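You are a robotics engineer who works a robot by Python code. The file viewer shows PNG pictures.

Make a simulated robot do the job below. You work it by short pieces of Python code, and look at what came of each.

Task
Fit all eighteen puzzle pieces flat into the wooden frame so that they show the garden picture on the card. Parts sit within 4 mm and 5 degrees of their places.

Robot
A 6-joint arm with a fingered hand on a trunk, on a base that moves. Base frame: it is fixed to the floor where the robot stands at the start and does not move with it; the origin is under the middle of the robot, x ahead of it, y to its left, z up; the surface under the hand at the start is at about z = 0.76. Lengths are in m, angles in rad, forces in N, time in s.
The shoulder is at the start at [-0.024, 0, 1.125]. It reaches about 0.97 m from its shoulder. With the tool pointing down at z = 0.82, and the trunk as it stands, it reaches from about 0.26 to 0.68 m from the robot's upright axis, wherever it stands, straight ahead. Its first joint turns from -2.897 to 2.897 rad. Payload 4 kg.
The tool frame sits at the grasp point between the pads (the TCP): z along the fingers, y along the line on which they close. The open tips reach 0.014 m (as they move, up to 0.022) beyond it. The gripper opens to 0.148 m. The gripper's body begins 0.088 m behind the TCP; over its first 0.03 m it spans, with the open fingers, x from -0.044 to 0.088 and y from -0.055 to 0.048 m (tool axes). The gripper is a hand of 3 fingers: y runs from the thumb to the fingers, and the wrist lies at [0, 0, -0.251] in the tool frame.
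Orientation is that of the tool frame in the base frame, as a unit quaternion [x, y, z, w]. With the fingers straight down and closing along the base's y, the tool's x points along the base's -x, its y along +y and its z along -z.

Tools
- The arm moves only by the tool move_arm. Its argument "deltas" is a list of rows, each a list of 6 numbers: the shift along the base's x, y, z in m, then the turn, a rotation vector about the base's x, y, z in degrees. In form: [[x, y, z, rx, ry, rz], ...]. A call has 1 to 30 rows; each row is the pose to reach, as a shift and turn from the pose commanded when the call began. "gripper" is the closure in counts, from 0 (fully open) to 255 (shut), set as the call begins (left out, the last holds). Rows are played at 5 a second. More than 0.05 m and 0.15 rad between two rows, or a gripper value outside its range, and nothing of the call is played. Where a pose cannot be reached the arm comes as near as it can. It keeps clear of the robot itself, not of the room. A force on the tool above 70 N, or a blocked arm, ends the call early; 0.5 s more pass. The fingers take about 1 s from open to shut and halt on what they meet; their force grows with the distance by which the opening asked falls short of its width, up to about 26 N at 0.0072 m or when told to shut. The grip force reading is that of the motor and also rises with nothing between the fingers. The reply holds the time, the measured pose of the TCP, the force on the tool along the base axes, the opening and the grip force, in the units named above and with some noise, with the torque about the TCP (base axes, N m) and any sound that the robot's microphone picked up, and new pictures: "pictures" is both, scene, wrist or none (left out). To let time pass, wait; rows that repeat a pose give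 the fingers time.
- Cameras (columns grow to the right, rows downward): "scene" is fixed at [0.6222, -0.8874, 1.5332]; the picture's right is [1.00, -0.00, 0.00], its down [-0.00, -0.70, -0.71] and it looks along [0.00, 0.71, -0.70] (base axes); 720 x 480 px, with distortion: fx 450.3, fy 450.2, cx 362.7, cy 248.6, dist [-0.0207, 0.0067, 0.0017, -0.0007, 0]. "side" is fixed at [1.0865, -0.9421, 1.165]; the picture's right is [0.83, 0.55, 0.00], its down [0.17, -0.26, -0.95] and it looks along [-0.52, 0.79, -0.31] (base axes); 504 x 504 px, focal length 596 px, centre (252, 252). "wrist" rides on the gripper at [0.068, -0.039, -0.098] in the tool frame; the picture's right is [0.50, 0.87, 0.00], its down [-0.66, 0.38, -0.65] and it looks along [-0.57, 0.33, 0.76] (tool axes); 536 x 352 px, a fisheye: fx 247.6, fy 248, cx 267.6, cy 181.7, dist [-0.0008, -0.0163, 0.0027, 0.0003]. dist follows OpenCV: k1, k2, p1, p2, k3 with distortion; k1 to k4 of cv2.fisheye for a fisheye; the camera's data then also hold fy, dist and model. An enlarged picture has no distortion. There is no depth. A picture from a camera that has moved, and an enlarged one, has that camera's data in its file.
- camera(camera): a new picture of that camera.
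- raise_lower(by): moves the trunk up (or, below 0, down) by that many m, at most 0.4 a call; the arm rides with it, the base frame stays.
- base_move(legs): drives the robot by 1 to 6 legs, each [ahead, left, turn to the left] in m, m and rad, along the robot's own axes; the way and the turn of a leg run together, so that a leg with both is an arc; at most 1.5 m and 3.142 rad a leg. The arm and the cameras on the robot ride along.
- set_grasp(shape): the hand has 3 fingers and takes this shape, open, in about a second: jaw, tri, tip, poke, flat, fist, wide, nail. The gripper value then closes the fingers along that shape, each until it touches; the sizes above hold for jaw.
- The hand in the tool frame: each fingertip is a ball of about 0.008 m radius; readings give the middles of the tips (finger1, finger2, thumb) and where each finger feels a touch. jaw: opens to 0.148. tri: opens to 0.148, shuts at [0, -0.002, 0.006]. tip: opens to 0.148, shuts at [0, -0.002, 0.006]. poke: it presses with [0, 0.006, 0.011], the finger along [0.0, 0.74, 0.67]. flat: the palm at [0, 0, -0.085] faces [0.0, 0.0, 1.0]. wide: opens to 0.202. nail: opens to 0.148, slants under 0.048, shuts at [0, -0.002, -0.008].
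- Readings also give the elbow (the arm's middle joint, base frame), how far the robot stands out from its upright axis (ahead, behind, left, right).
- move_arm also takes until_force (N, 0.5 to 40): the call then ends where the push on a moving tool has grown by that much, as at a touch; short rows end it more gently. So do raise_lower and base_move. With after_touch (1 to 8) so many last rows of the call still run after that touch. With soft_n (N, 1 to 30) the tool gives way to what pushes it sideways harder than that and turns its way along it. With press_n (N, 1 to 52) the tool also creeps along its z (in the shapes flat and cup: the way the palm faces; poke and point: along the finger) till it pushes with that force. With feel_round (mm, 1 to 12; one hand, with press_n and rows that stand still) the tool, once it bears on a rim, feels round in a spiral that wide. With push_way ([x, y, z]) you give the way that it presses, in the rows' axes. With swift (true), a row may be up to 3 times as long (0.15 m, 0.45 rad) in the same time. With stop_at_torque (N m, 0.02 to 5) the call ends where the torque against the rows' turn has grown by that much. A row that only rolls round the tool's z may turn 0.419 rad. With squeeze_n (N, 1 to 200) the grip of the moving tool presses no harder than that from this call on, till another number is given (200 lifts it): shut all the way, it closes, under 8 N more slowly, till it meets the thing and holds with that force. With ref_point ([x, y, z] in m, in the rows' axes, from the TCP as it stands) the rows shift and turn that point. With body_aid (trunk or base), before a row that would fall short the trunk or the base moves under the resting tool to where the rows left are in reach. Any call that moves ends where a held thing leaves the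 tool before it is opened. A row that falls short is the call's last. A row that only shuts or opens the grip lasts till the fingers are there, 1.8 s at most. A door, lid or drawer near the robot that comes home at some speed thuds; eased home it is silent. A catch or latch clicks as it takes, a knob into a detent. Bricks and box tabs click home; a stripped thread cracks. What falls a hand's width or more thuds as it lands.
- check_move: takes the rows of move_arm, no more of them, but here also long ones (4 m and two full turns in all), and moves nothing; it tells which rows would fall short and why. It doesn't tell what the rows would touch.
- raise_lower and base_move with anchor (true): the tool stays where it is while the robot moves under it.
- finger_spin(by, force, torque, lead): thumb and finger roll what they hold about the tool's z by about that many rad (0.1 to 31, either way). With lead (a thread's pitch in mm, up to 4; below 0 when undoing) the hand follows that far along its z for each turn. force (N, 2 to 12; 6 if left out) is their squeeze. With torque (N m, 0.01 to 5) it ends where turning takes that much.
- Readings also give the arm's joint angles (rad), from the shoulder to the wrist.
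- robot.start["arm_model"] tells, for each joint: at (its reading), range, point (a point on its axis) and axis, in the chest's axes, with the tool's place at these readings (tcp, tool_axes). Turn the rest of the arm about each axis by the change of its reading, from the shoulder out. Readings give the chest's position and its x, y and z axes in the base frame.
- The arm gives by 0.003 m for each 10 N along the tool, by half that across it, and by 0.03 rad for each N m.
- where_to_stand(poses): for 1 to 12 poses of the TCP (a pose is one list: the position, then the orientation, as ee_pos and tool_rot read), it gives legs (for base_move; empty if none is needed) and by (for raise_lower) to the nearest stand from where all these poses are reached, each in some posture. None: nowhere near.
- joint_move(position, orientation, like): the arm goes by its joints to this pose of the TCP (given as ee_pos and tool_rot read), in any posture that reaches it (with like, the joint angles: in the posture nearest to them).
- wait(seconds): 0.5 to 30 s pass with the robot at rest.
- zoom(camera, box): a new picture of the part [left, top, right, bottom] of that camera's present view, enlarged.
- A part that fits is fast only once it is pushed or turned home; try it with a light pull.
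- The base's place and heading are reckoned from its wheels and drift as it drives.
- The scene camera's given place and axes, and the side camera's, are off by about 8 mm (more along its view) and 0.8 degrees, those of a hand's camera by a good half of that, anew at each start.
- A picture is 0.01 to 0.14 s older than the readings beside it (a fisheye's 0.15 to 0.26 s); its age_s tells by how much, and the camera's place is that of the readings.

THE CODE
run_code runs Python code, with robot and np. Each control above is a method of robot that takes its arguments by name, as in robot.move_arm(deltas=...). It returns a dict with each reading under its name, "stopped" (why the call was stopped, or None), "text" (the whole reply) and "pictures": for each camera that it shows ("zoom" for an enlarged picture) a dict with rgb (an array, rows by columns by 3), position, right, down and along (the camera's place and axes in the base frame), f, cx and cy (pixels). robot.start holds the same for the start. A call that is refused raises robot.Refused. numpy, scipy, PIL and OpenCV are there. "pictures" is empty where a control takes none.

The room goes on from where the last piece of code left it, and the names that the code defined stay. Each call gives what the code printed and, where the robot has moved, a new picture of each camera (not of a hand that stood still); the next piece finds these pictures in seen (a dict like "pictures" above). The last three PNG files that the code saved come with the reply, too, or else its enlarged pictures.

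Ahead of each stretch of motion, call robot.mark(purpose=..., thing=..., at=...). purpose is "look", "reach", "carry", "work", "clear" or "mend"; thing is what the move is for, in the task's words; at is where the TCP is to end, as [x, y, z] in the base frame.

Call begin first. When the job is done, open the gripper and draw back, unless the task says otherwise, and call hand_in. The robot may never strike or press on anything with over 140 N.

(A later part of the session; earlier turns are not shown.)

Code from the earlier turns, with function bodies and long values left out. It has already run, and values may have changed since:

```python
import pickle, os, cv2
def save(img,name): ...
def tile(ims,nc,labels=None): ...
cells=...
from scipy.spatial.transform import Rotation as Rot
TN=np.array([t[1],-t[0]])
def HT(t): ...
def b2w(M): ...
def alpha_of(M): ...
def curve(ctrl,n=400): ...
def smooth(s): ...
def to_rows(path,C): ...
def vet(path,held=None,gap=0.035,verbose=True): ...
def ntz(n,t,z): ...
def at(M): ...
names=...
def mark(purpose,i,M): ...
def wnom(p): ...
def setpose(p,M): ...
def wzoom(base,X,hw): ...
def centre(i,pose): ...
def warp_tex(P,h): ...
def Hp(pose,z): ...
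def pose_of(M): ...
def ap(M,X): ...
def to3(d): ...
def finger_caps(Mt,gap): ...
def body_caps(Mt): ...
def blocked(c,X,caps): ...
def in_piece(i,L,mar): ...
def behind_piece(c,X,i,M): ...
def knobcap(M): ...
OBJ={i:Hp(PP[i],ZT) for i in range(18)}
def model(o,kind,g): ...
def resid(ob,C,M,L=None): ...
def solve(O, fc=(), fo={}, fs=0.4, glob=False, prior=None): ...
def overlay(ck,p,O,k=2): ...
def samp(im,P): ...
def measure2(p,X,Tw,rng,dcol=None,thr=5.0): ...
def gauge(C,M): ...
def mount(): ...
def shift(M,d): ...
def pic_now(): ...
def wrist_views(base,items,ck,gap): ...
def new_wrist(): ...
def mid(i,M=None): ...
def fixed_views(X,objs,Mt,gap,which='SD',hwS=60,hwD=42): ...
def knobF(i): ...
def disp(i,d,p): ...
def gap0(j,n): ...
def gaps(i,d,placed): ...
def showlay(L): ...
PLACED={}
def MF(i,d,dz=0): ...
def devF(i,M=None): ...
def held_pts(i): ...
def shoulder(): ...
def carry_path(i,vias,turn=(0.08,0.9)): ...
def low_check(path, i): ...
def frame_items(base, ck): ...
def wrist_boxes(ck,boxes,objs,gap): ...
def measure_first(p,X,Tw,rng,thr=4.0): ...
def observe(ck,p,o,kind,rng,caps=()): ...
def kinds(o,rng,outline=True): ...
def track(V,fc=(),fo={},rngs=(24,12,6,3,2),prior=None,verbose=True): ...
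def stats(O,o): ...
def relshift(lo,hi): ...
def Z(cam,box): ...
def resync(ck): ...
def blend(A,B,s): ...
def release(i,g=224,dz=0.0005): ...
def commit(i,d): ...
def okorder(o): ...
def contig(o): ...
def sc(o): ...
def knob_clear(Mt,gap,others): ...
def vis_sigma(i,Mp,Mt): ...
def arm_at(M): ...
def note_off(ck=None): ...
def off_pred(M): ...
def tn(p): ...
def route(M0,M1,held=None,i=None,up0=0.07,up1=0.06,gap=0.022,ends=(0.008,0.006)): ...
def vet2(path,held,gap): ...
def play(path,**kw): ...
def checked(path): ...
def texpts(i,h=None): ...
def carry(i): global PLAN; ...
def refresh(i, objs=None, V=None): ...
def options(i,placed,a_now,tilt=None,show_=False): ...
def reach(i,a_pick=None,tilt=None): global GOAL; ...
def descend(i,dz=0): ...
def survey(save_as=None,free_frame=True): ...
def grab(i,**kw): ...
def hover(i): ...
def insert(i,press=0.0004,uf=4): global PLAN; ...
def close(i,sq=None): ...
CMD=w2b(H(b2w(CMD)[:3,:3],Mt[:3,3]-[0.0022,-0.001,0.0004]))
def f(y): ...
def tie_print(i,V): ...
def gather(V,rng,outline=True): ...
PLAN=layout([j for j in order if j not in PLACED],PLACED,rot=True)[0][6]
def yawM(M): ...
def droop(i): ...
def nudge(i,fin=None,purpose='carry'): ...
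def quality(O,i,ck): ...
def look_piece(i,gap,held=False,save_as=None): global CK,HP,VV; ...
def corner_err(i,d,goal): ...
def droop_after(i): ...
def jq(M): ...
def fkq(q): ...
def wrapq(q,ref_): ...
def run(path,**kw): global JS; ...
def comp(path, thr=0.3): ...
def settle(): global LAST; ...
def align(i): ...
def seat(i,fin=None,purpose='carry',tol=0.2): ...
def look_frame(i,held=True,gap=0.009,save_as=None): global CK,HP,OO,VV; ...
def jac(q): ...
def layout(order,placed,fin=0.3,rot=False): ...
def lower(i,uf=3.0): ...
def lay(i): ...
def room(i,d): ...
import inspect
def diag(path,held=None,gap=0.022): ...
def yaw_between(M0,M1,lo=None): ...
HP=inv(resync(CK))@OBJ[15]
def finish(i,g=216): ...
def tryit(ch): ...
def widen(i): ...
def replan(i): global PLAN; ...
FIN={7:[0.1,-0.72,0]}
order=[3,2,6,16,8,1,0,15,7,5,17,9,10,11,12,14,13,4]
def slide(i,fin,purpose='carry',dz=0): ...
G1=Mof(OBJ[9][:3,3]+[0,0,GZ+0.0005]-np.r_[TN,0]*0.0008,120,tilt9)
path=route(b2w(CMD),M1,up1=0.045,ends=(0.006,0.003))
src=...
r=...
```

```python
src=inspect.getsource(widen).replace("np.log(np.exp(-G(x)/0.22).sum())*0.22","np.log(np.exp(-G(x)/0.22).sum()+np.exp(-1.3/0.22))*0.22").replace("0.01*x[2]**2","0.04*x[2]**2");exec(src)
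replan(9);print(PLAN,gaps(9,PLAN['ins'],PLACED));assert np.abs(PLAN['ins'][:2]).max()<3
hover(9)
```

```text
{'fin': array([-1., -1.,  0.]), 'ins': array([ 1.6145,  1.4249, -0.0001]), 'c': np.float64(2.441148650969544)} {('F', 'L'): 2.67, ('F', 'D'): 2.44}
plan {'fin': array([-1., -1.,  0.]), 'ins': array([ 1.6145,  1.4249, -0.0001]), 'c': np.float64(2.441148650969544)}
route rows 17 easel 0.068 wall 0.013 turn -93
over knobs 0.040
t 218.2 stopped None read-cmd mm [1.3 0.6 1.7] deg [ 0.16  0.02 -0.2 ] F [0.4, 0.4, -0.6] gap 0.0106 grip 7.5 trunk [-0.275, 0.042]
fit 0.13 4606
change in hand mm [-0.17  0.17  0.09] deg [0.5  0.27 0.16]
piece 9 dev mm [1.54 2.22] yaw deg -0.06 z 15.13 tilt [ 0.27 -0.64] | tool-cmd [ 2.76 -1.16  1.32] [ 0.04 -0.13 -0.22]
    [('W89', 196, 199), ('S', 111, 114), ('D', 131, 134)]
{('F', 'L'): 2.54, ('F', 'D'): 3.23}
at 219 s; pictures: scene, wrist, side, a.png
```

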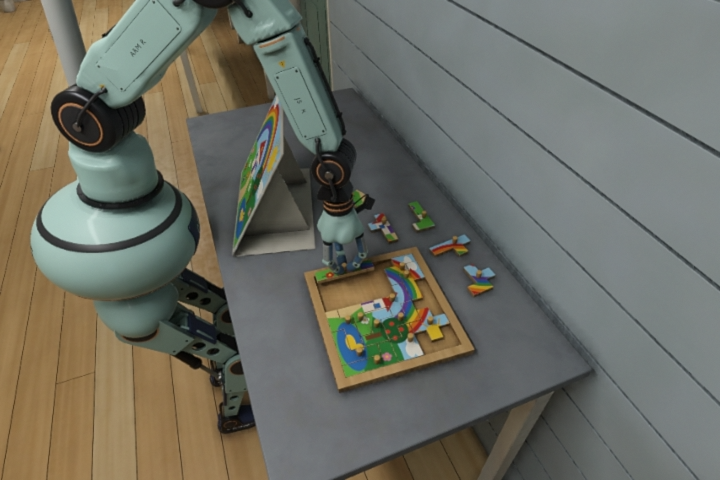

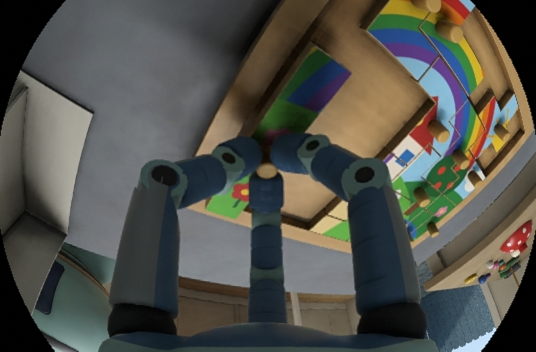

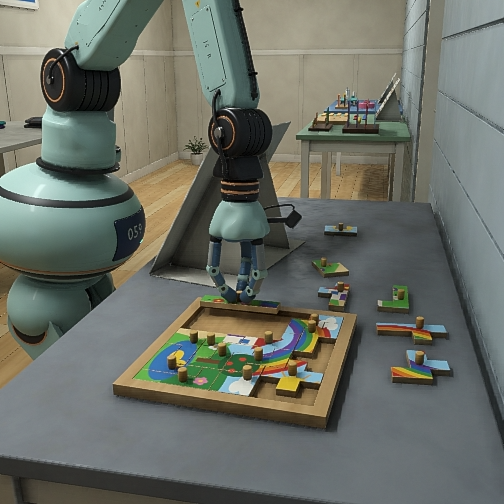

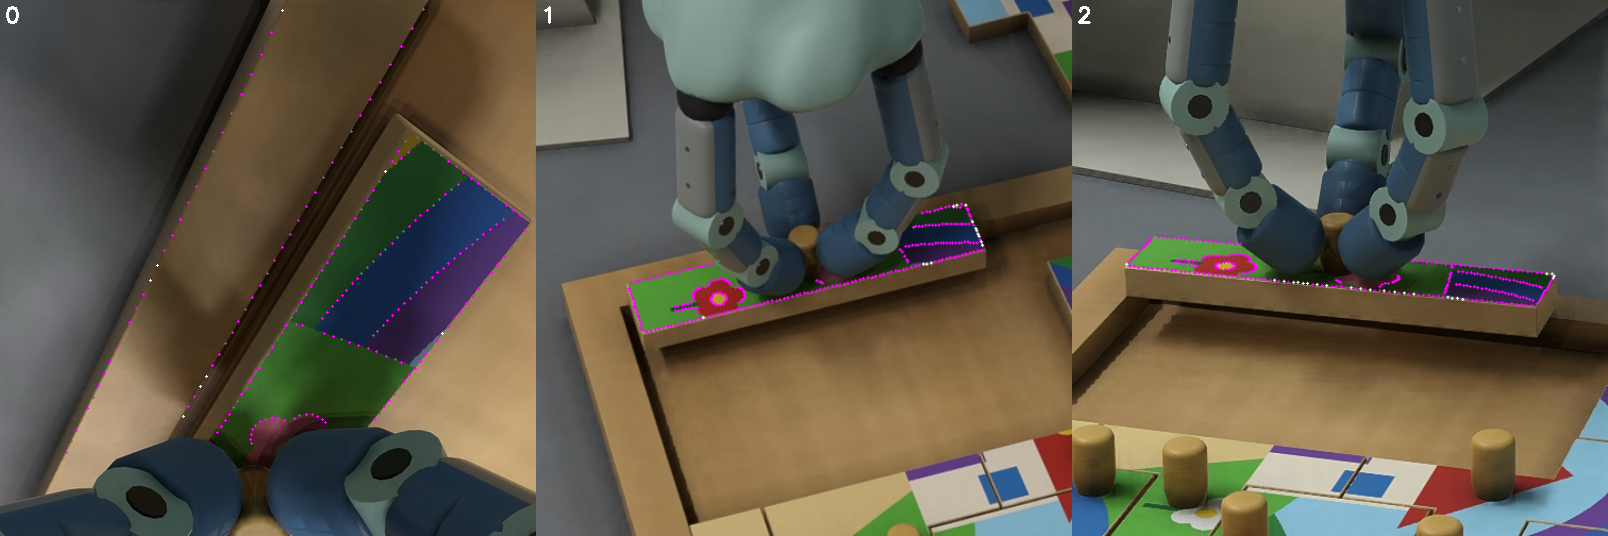

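```python
ok=lay(9)
```

```text
plan {'fin': array([-1., -1.,  0.]), 'ins': array([ 1.6145,  1.4249, -0.0001]), 'c': np.float64(2.441148650969544)} {('F', 'L'): 2.67, ('F', 'D'): 2.44}
t 220.8 stopped None read-cmd mm [ 1.6 -0.3  1.6] deg [ 0.06 -0.11 -0.14] F [2.8, -0.7, -1.1] gap 0.0107 grip 9.0 trunk [-0.275, 0.042]
fit 0.14 4468
change in hand mm [0.01 0.22 0.28] deg [-0.98 -0.13  0.09]
piece 9 dev mm [-0.98 -0.68] yaw deg 0.04 z 1.28 tilt [0.11 0.3 ] | tool-cmd [ 2.9  -1.09  1.83] [ 0.02 -0.18 -0.28]
    [('W90', 193, 199), ('S', 112, 114), ('D', 135, 135)]
lowered {('F', 'L'): 0.04, ('F', 'D'): 0.33}
10:1.50 11:0.91 12:0.61 14:0.48 13:0.50 4:0.48
t 222.1 stopped None read-cmd mm [-0.1  0.6  1. ] deg [ 0.16  0.02 -0.26] F [0.9, -0.2, -0.2] gap 0.0234 grip 0.0 trunk [-0.275, 0.042]
hp z 18.7 None
fit 0.15 4230
piece 9 dev mm [-0.95 -0.67] yaw deg 0.01 z 0.29 tilt [0.31 0.02] | tool-cmd [ 1.96 -1.23  1.66] [ 0.03 -0.12 -0.27]
    [('W91', 214, 222), ('S', 84, 90), ('D', 107, 107)]
LAID 9 [-0.95 -0.67] 0.01 {('F', 'L'): 0.1, ('F', 'D'): 0.34}
at 222 s; pictures: scene, wrist, side, a.png
```

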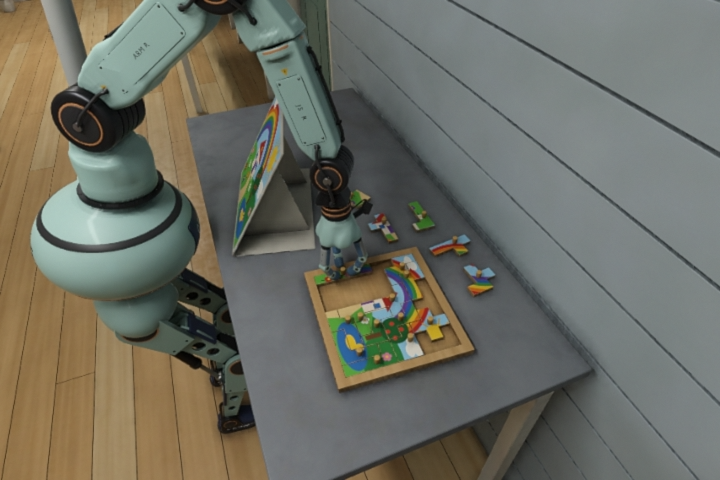

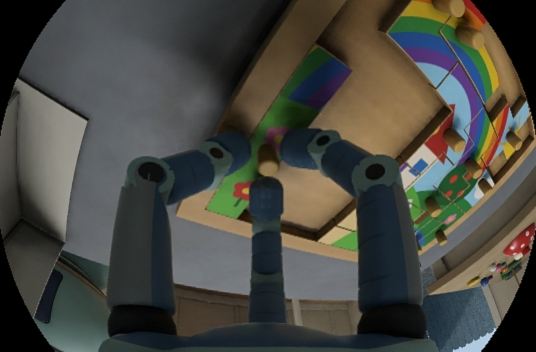

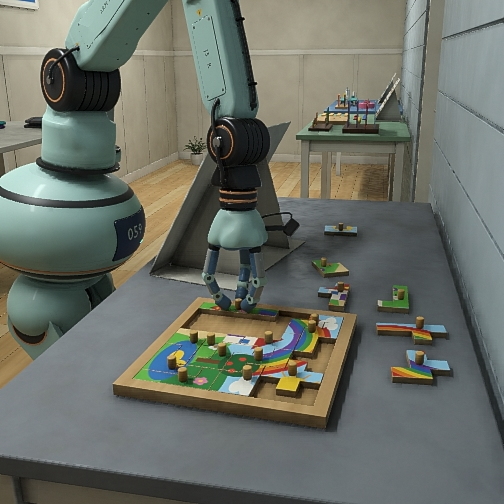

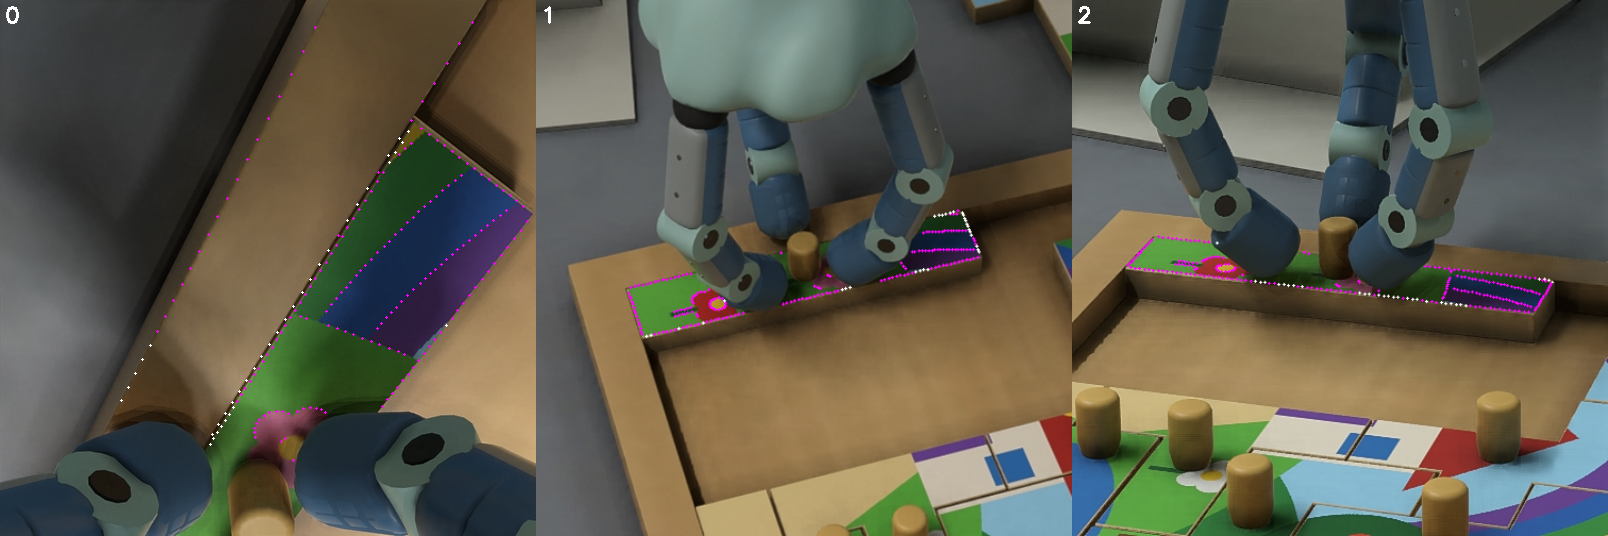

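```python
grab(10); survey()
```

```text
10 [  1.24 310.    69.42   0.11  28.93   0.08   0.21   0.89   2.05  45.83 108.01]
route rows 12 easel 0.063 wall 0.208 turn 42
t 224.8 stopped None read-cmd mm [-1.1 -0.   2. ] deg [-0.04 -0.16 -0.06] F [-0.1, -1.2, -0.4] gap 0.0236 grip 0.1 trunk [-0.275, 0.042]
knob in tool mm [ 0.38 -0.7  41.41] | (np.int64(94), 94) W92 tex n94 -0.01/0.10; W92 edge n68 0.48/0.62 | tool-cmd [ 2.1 -0.8  2. ]
down by picture -22.6 by model -22.0
t 226.2 stopped None read-cmd mm [-0.4  0.   0.8] deg [-0.04 -0.16 -0.16] F [-0.5, -0.4, 1.0] gap 0.0236 grip 0.1 trunk [-0.275, 0.042]
t 227.6 stopped None read-cmd mm [-0.3  0.   0.8] deg [-0.04 -0.16 -0.16] F [0.6, 0.6, -0.4] gap 0.0105 grip 9.9 trunk [-0.275, 0.042]
[[0.0042, 0.0022, 0.005], [-0.0053, 0.0012, 0.0047], [-0.0007, -0.0063, 0.0051]] [[0.0095, 0.0043, 0.0049], [-0.0108, 0.0049, 0.0051], [-0.0002, -0.0118, 0.0048]]
moved by the grip mm [-0.78  1.31  0.81] deg [0.6  0.56 0.66]
knob in tool mm [-0.26 -0.92 17.46] | (np.int64(33), 65) D tex n67 -0.03/0.10; D edge n44 0.25/0.60; S tex n58 0.12/0.12; S edge n58 0.01/0.25; W93 tex n47 -0.05/0.13; W93 edge n54 0.71/0.71 | tool-cmd [ 1.4 -0.7  0.9]
frame moved [-0.05 -0.04  0.06]
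  3: 0.43 -0.65 0.15°  ;  2: 0.62 -0.32 0.15°  ;  6: 0.09 -0.88 -0.18°  ;  16: 0.14 -0.61 0.24°  ;  8: -0.09 -0.46 0.25°  ;  1: -0.32 -0.63 0.07°  ;  0: 0.20 -0.65 0.20°  ;  15: 0.10 0.01 0.34°  ;  7: 0.06 -0.37 0.11°  ;  5: -0.61 0.00 -0.06°  ;  17: -1.00 0.48 0.09°  ;  9: -0.95 -0.67 0.02°  ;
at 228 s; pictures: scene, wrist, side, a.png, b.png
```

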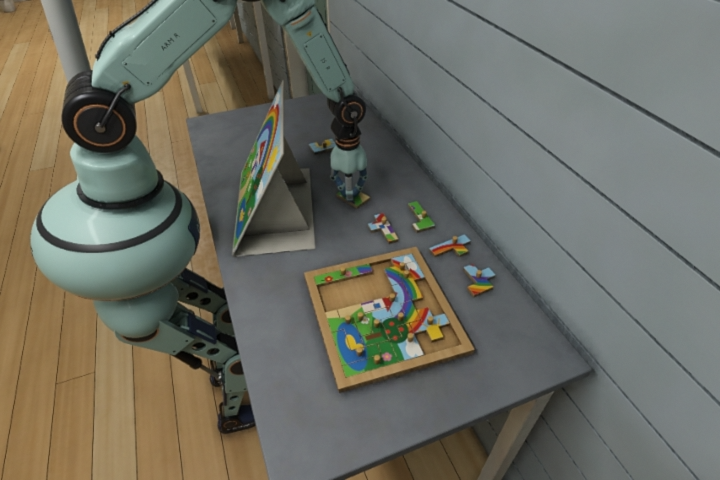

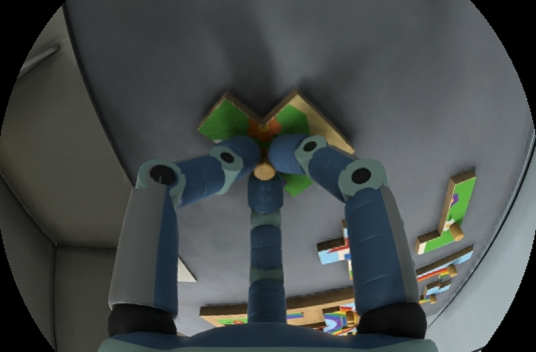

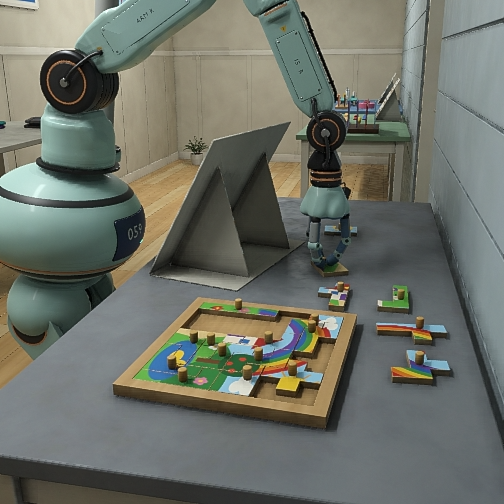

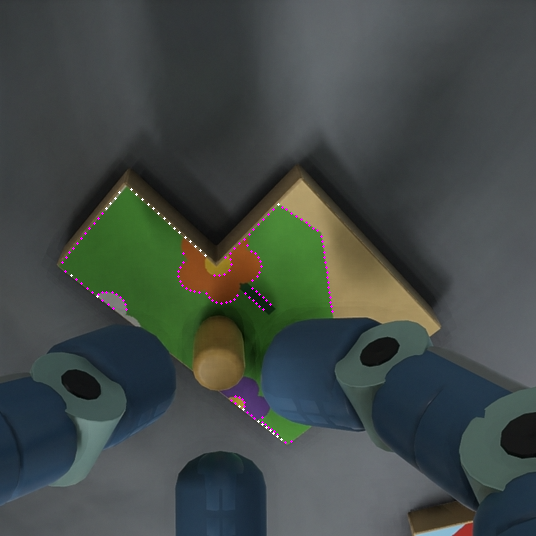

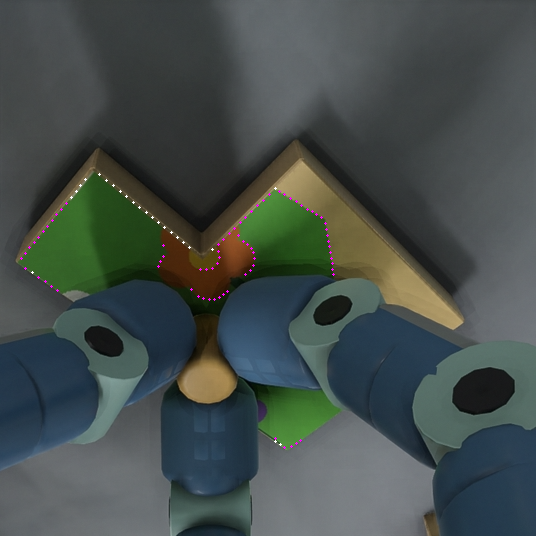

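```python
X=ap(OBJ['F'],np.array([[-0.11,-0.112,0]]))[0]
V=fixed_views(X,[9],b2w(CMD),0.02,hwS=30,hwD=22)
save(tile([cv2.resize(V[0][1]['rgb'][:,119:-119],(600,600)),cv2.resize(V[1][1]['rgb'],(600,600))],2),'a.png')
replan(10);print(PLAN)
rest=[j for j in order if j not in PLACED and j!=10]
for ch in([-0.25,-0.7,0],[0.2,-0.7,0],[0.5,-0.7,0],[0.2,-1,0],[0.2,-0.5,0]):a=tryit({10:ch})
for j in rest:print(j,a[j]['fin'].round(3),a[j]['ins'].round(3))
```

```text
{'fin': array([-0.2378, -0.7172, -0.    ]), 'ins': array([-1.9298,  1.4711, -0.    ]), 'c': np.float64(2.462458410669692)}
{10: [-0.25, -0.7, 0]} 50.05 11:0.90 12:0.60 14:0.48 13:0.50 4:0.48
{10: [0.2, -0.7, 0]} 48.47 11:1.12 12:0.48 14:0.48 13:0.50 4:0.48
{10: [0.5, -0.7, 0]} 45.78 11:1.27 12:0.33 14:0.48 13:0.50 4:0.48
{10: [0.2, -1, 0]} 48.47 11:1.12 12:0.48 14:0.48 13:0.50 4:0.48
{10: [0.2, -0.5, 0]} 48.47 11:1.12 12:0.48 14:0.48 13:0.50 4:0.48
11 [-0.361 -0.516 -0.   ] [-0.361  0.103 -0.   ]
12 [ 0.026 -0.512  0.002] [ 0.026 -0.512  0.002]
14 [-0.576 -0.    -0.   ] [-0.576 -0.    -0.   ]
13 [-0.074  0.519 -0.   ] [-0.074  0.519 -0.   ]
4 [ 0.251  0.166 -0.   ] [ 0.251  0.166 -0.   ]
at 228 s; pictures: a.png
```

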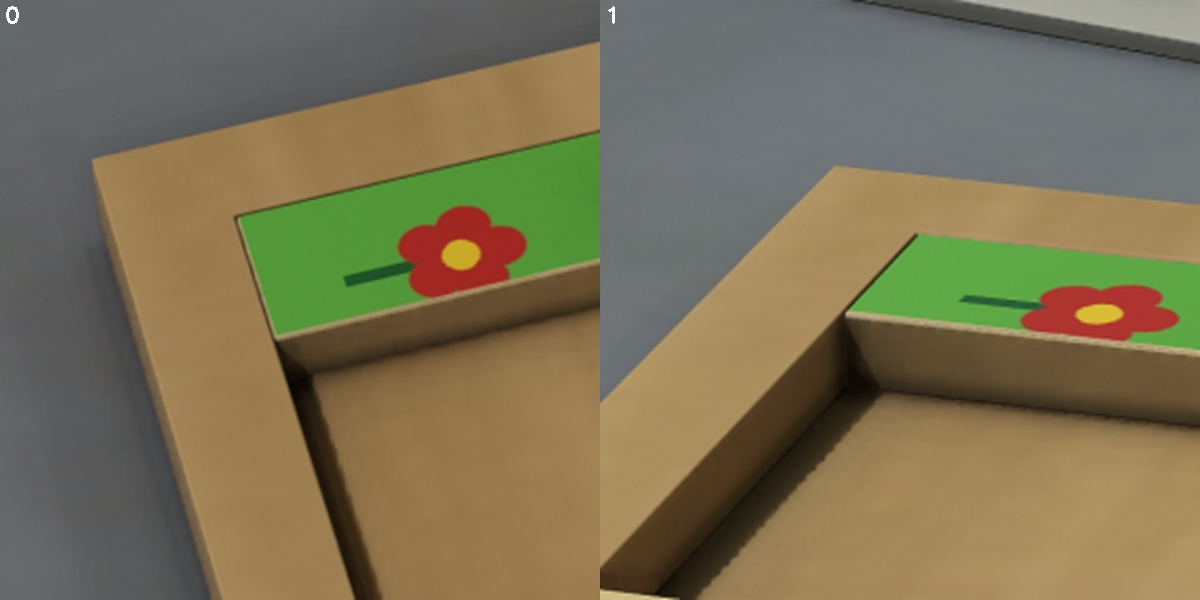

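```python
for ch in([-0.45,-0.85,0],[-0.7,-0.85,0]):a=tryit({10:ch})
FIN[10]=[-0.45,-0.9,0];hover(10)
```

```text
{10: [-0.45, -0.85, 0]} 50.04 11:0.80 12:0.61 14:0.48 13:0.50 4:0.48
{10: [-0.7, -0.85, 0]} 49.55 11:0.67 12:0.61 14:0.48 13:0.50 4:0.48
plan {'fin': array([-0.45, -0.9 ,  0.  ]), 'ins': array([-1.9298,  1.4711, -0.    ]), 'c': np.float64(2.462458410669692)}
route rows 19 easel 0.064 wall 0.208 turn -120
over knobs 0.036
t 231.9 stopped None read-cmd mm [-0.3 -1.   1.2] deg [-0.06  0.37  0.21] F [0.9, 0.4, -0.5] gap 0.011 grip 9.4 trunk [-0.275, 0.042]
fit 0.13 3057
change in hand mm [-0.06  0.1   0.2 ] deg [ 1.34  0.47 -0.42]
piece 10 dev mm [-1.65  1.69] yaw deg -0.41 z 14.49 tilt [ 0.4  -1.15] | tool-cmd [ 2.22 -1.92  0.67] [-0.12  0.17  0.01]
    [('W94', 73, 74), ('S', 81, 81), ('D', 86, 92)]
{(7, 'R'): 2.18, ('F', 'D'): 2.43, (6, 'R'): 2.34}
at 232 s; pictures: scene, wrist, side, a.png
```

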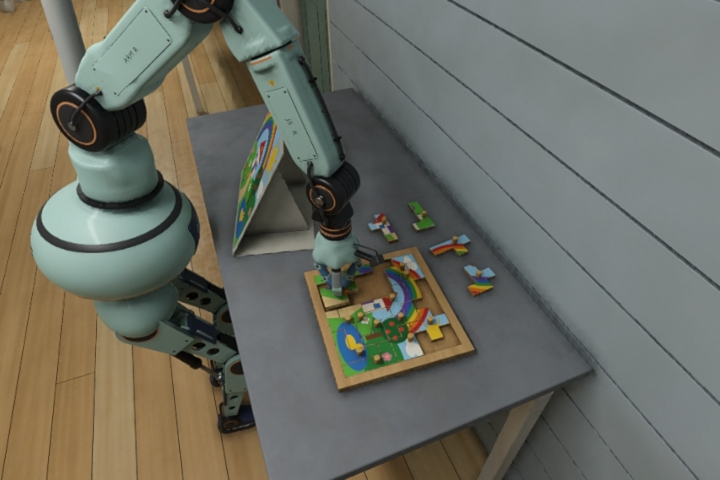

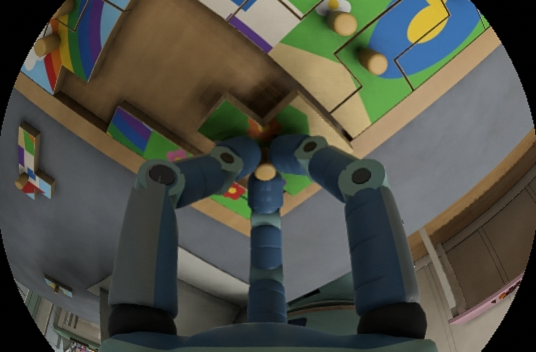

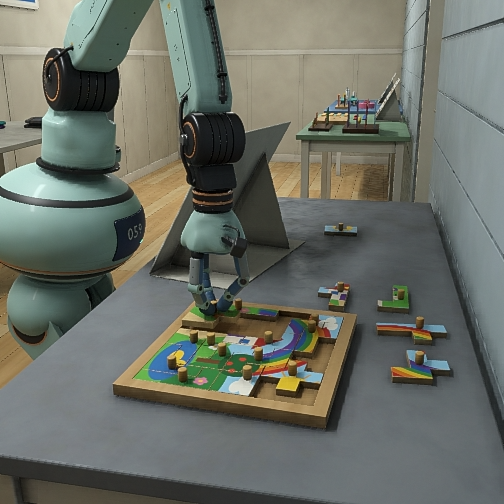

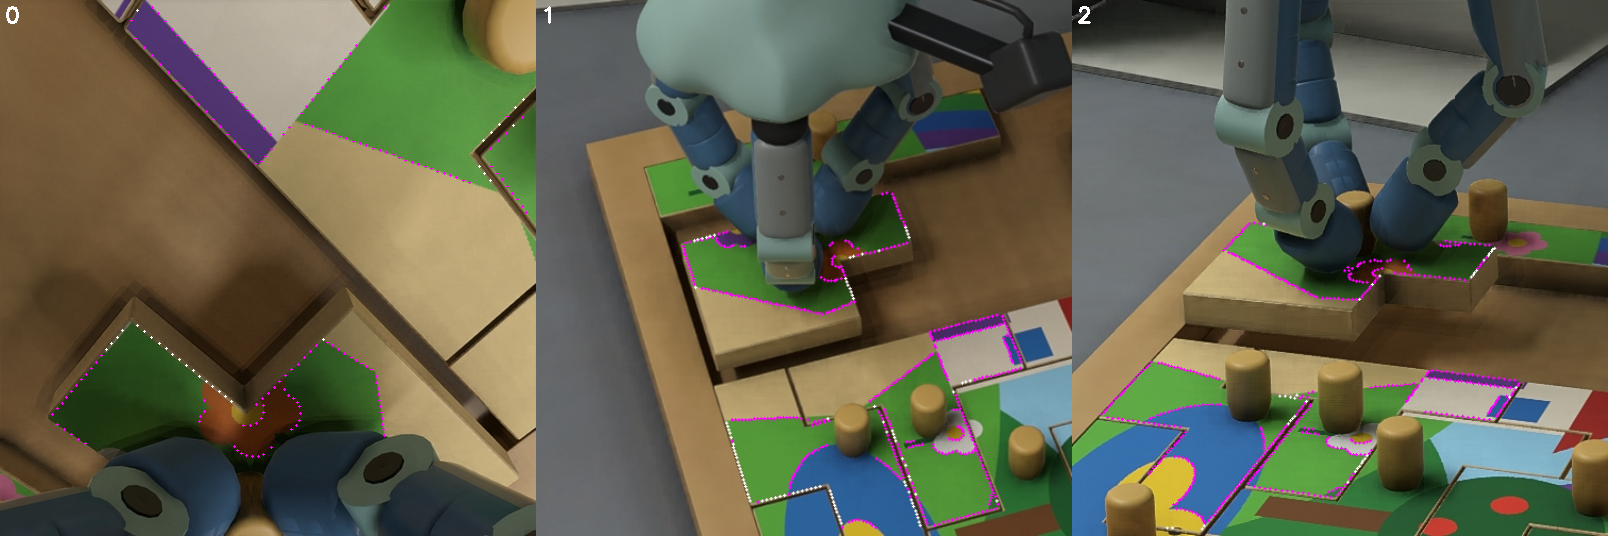

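```python
FIN[10]=[-0.4,-0.8,0];ok=lay(10)
```

```text
plan {'fin': array([-0.4, -0.8,  0. ]), 'ins': array([-1.9503,  1.4707, -0.    ]), 'c': np.float64(2.468441179976993)} {(7, 'R'): 2.57, ('F', 'D'): 2.49, (6, 'R'): 2.47}
t 234.4 stopped None read-cmd mm [-0.1 -0.9  1.8] deg [-0.06  0.37 -0.2 ] F [0.4, 0.9, 1.2] gap 0.0113 grip 10.4 trunk [-0.275, 0.042]
fit 0.15 3024
change in hand mm [-0.15 -0.17 -0.85] deg [-0.35 -0.24  0.28]
piece 10 dev mm [-0.44 -1.07] yaw deg -0.12 z 1.01 tilt [ 0.16 -0.8 ] | tool-cmd [ 2.22 -2.    1.93] [-0.12  0.17 -0.4 ]
    [('W95', 58, 74), ('S', 82, 84), ('D', 80, 94)]
lowered {(7, 'R'): 1.01, ('F', 'D'): -0.14, (6, 'R'): 1.02}
11:0.76 12:0.61 14:0.48 13:0.50 4:0.48
t 235.5 stopped None read-cmd mm [-0.1 -1.1  1.8] deg [-0.06  0.37 -0.2 ] F [-0.1, 0.8, 0.0] gap 0.023 grip 0.1 trunk [-0.275, 0.042]
hp z 18.1 None
fit 0.14 3079
piece 10 dev mm [-0.32 -0.87] yaw deg -0.02 z 0.29 tilt [ 0.01 -0.12] | tool-cmd [ 2.16 -2.03  0.93] [-0.13  0.16 -0.39]
    [('W96', 99, 100), ('S', 75, 76), ('D', 89, 89)]
LAID 10 [-0.32 -0.87] -0.02 {(7, 'R'): 0.92, ('F', 'D'): 0.13, (6, 'R'): 0.84}
at 236 s; pictures: scene, wrist, side, a.png
```

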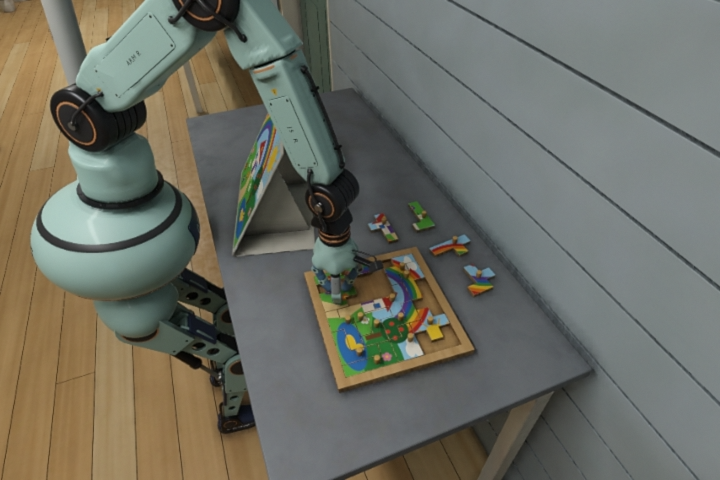

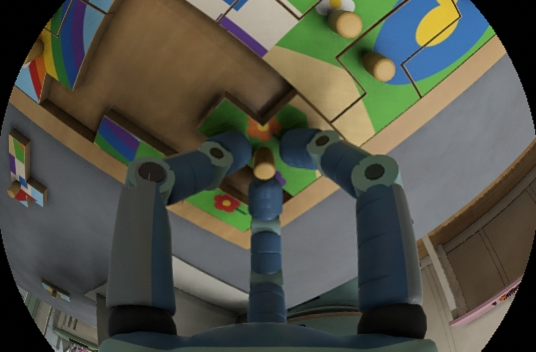

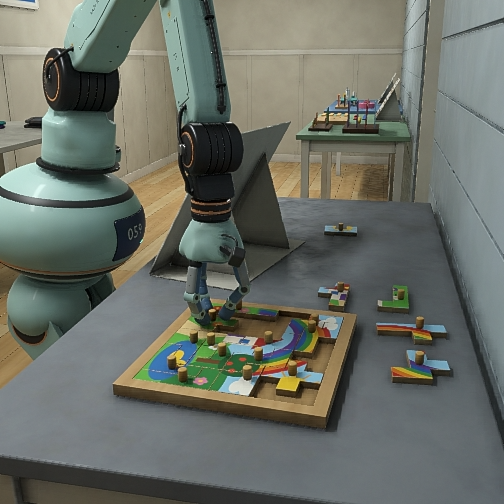

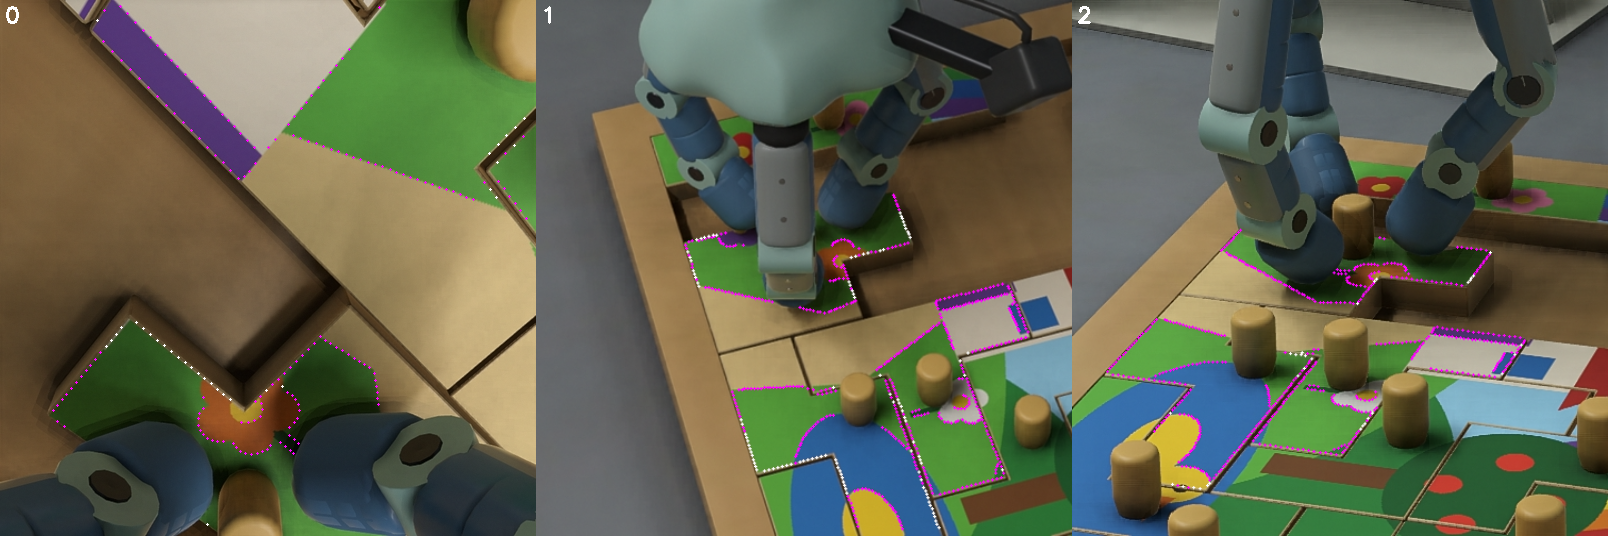

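```python
print(cells[11],names[11]);grab(11);survey()
```

```text
[(1, 6), (1, 5), (1, 7), (1, 8), (2, 5)] L piece with flowers
11 [  1.89 210.   123.97   0.12   5.67   0.11   0.06  -0.31  -2.39 167.94  94.77]
route rows 26 easel 0.118 wall 0.060 turn 174
t 241.1 stopped None read-cmd mm [ 0.7 -0.9  2.2] deg [ 0.   -0.   -0.06] F [0.0, 0.1, -0.5] gap 0.0243 grip 0.0 trunk [-0.275, 0.042]
knob in tool mm [-0.19 -0.11 41.54] | (np.int64(56), 62) W97 tex n61 0.01/0.37; W97 edge n125 0.03/0.17 | tool-cmd [2.2 0.2 2.3]
down by picture -22.7 by model -22.0
t 242.5 stopped None read-cmd mm [ 0.1 -0.3  1.9] deg [ 0.   -0.   -0.06] F [0.1, -0.2, 0.7] gap 0.0243 grip 0.1 trunk [-0.275, 0.042]
t 243.9 stopped None read-cmd mm [ 0.  -0.4  2. ] deg [ 0.   -0.   -0.06] F [-0.2, -0.2, -0.1] gap 0.0109 grip 9.9 trunk [-0.275, 0.042]
[[0.0045, 0.0028, 0.0051], [-0.0048, 0.0027, 0.0044], [-0.0001, -0.0067, 0.0057]] [[0.0095, 0.0045, 0.0049], [-0.0096, 0.0053, 0.0052], [0.0, -0.0118, 0.0052]]
moved by the grip mm [0.6  0.06 0.71] deg [ 0.82 -0.02 -0.3 ]
knob in tool mm [ 0.08 -0.49 17.11] | (np.int64(13), 50) D tex n30 0.04/0.09; D edge n83 0.31/0.61; S tex n27 0.10/0.10; S edge n88 0.21/0.65; W98 tex n25 0.10/0.21; W98 edge n70 0.01/0.17 | tool-cmd [2.1 0.1 0.5]
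frame moved [-0.05 -0.04  0.07]
  3: 0.42 -0.65 0.14°  ;  2: 0.62 -0.32 0.15°  ;  6: 0.09 -0.88 -0.17°  ;  16: 0.14 -0.61 0.24°  ;  8: -0.09 -0.46 0.25°  ;  1: -0.32 -0.63 0.07°  ;  0: 0.20 -0.65 0.20°  ;  15: 0.10 0.01 0.34°  ;  7: 0.06 -0.37 0.11°  ;  5: -0.61 0.00 -0.06°  ;  17: -1.00 0.48 0.09°  ;  9: -0.95 -0.67 0.02°  ;  10: -0.33 -0.89 -0.03°  ;
at 244 s; pictures: scene, wrist, side, a.png, b.png
```

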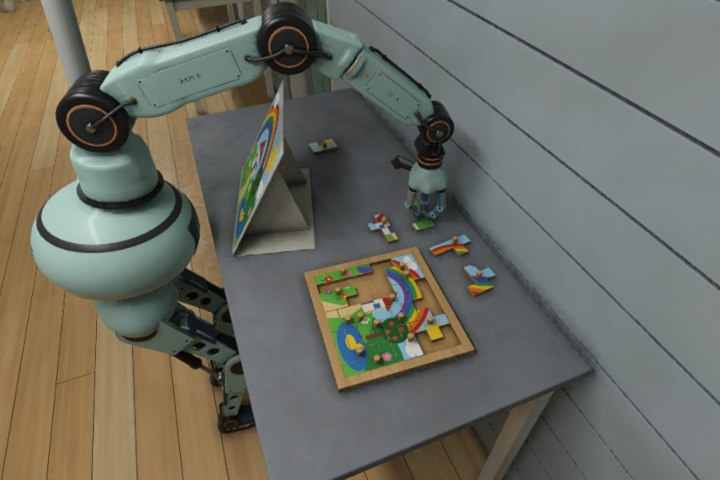

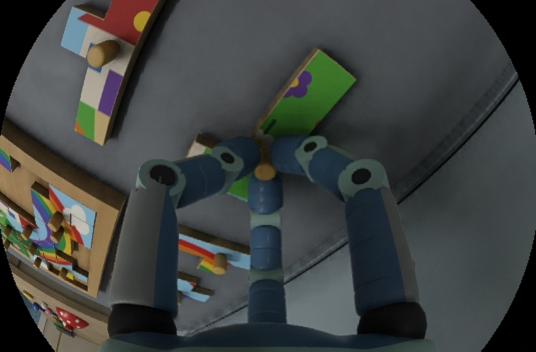

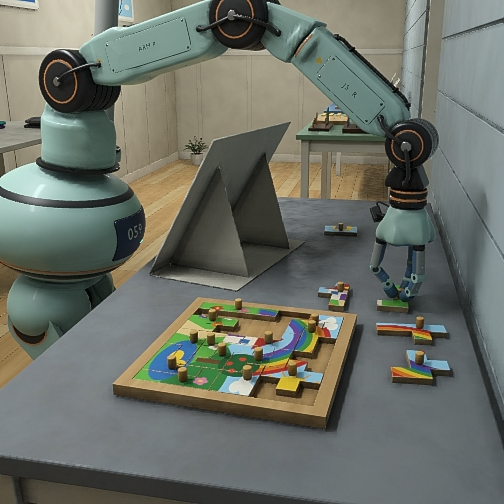

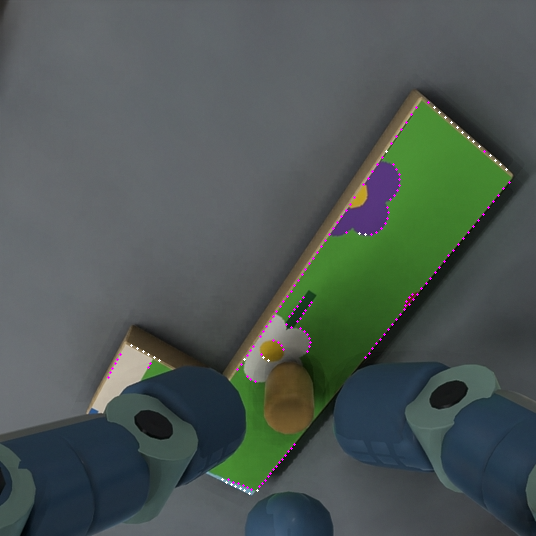

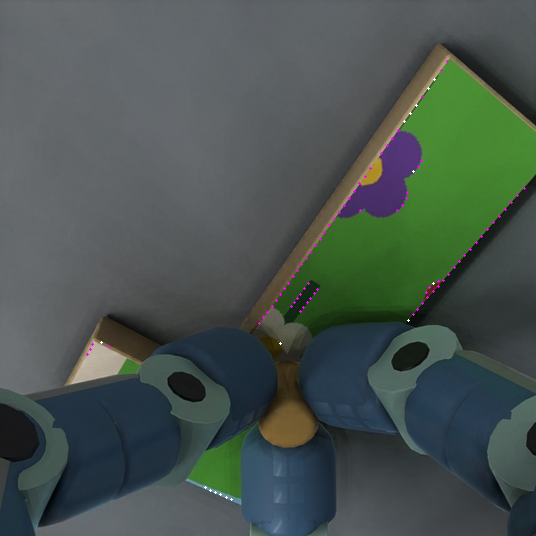

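```python
rest=[j for j in order if j not in PLACED and j!=11]
for ch in([-0.5,-0.7,0],[-0.9,-0.85,0],[-0.5,-0.9,0]):a=tryit({11:ch})
FIN[11]=[-0.75,-0.75,0];hover(11)
```

```text
{11: [-0.5, -0.7, 0]} 38.48 12:0.60 14:0.48 13:0.50 4:0.48
{11: [-0.9, -0.85, 0]} 38.94 12:0.65 14:0.48 13:0.50 4:0.48
{11: [-0.5, -0.9, 0]} 38.94 12:0.65 14:0.48 13:0.50 4:0.48
plan {'fin': array([-0.75, -0.75,  0.  ]), 'ins': array([-0.5746,  0.483 , -0.0014]), 'c': np.float64(0.8076304237128643)}
route rows 16 easel 0.108 wall 0.061 turn 86
over knobs 0.020
t 247.4 stopped None read-cmd mm [-0.2 -0.1  0.4] deg [ 0.03 -0.21 -0.25] F [-0.6, 0.0, -0.1] gap 0.0109 grip 10.0 trunk [-0.275, 0.042]
fit 0.13 5308
change in hand mm [ 0.11  0.45 -0.  ] deg [-0.2  -0.3  -0.34]
piece 11 dev mm [-0.77  0.54] yaw deg -0.72 z 14.54 tilt [-0.27  0.1 ] | tool-cmd [ 1.2  -1.3   0.79] [ 0.06 -0.1  -0.3 ]
    [('W99', 74, 79), ('S', 70, 70), ('D', 59, 61)]
{(9, 'L'): -0.16, (10, 'D'): 1.48, (10, 'R'): 0.84, ('F', 'D'): 1.4}
at 248 s; pictures: scene, wrist, side, a.png
```

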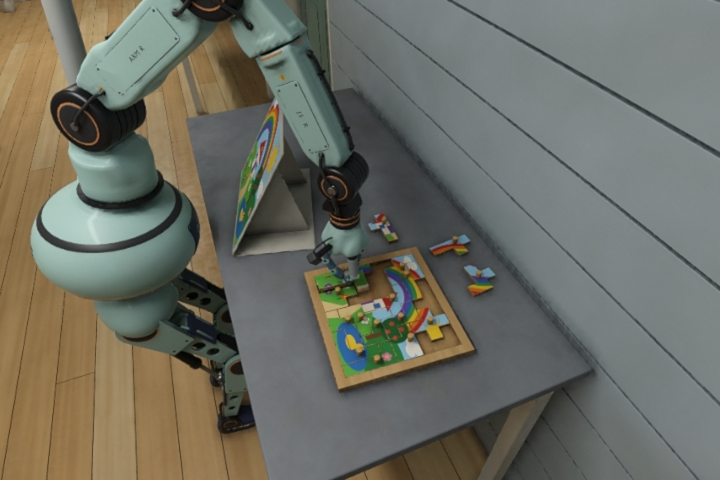

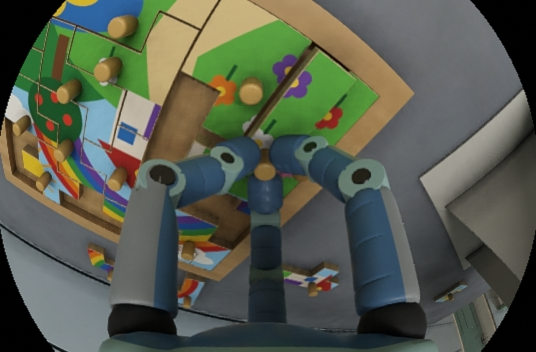

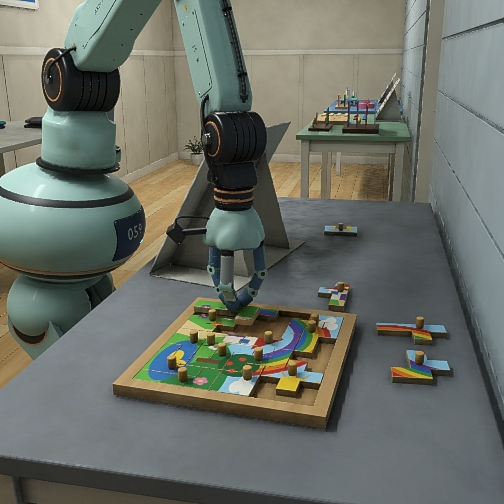

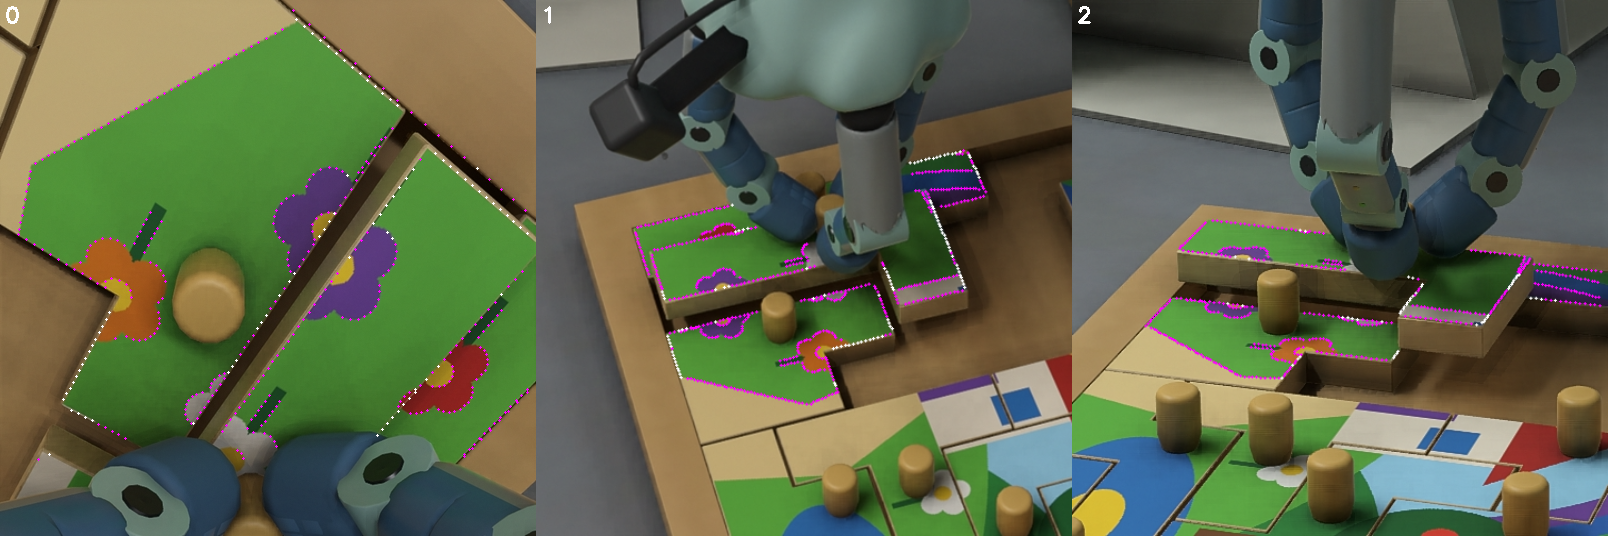

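```python
ok=lay(11)
```

```text
plan {'fin': array([-0.75, -0.75,  0.  ]), 'ins': array([-0.5722,  0.4714, -0.0008]), 'c': np.float64(0.7880637666793455)} {(9, 'L'): 0.8, (10, 'D'): 1.87, (10, 'R'): 0.79, ('F', 'D'): 1.48}
t 248.6 stopped None read-cmd mm [-1.2  1.   1.5] deg [ 0.13 -0.07  0.  ] F [-0.5, 0.7, 0.2] gap 0.0109 grip 10.3 trunk [-0.275, 0.042]
fit 0.13 5244
change in hand mm [-0.   -0.   -0.01] deg [ 0.01  0.06 -0.  ]
piece 11 dev mm [-0.76  0.54] yaw deg 0.12 z 11.94 tilt [-0.21  0.08] | tool-cmd [ 1.21 -1.14  1.12] [ 0.06 -0.1  -0.13]
    [('W100', 75, 79), ('S', 70, 70), ('D', 57, 59)]
aligned {(9, 'L'): 0.67, (10, 'D'): 2.0, (10, 'R'): 0.88, ('F', 'D'): 1.53}
t 250.8 stopped None read-cmd mm [-0.6  1.2  2.5] deg [ 0.01 -0.09  0.01] F [0.3, -0.4, -0.6] gap 0.011 grip 10.2 trunk [-0.275, 0.042]
fit 0.13 5220
change in hand mm [-0.04  0.08 -0.06] deg [-0.07 -0.36 -0.25]
piece 11 dev mm [ 0.02 -0.26] yaw deg -0.16 z 0.76 tilt [-0.54  0.19] | tool-cmd [ 1.85 -1.81  1.72] [ 0.07 -0.06 -0.04]
    [('W101', 64, 78), ('S', 50, 66), ('D', 50, 51)]
lowered {(9, 'L'): 1.3, (10, 'D'): 1.06, (10, 'R'): 0.21, ('F', 'D'): 0.72}
12:0.40 14:0.48 13:0.50 4:0.48
HOLD: room [(np.float64(0.4), np.float64(0.62), 12)]
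at 251 s; pictures: scene, wrist, side, a.png
```

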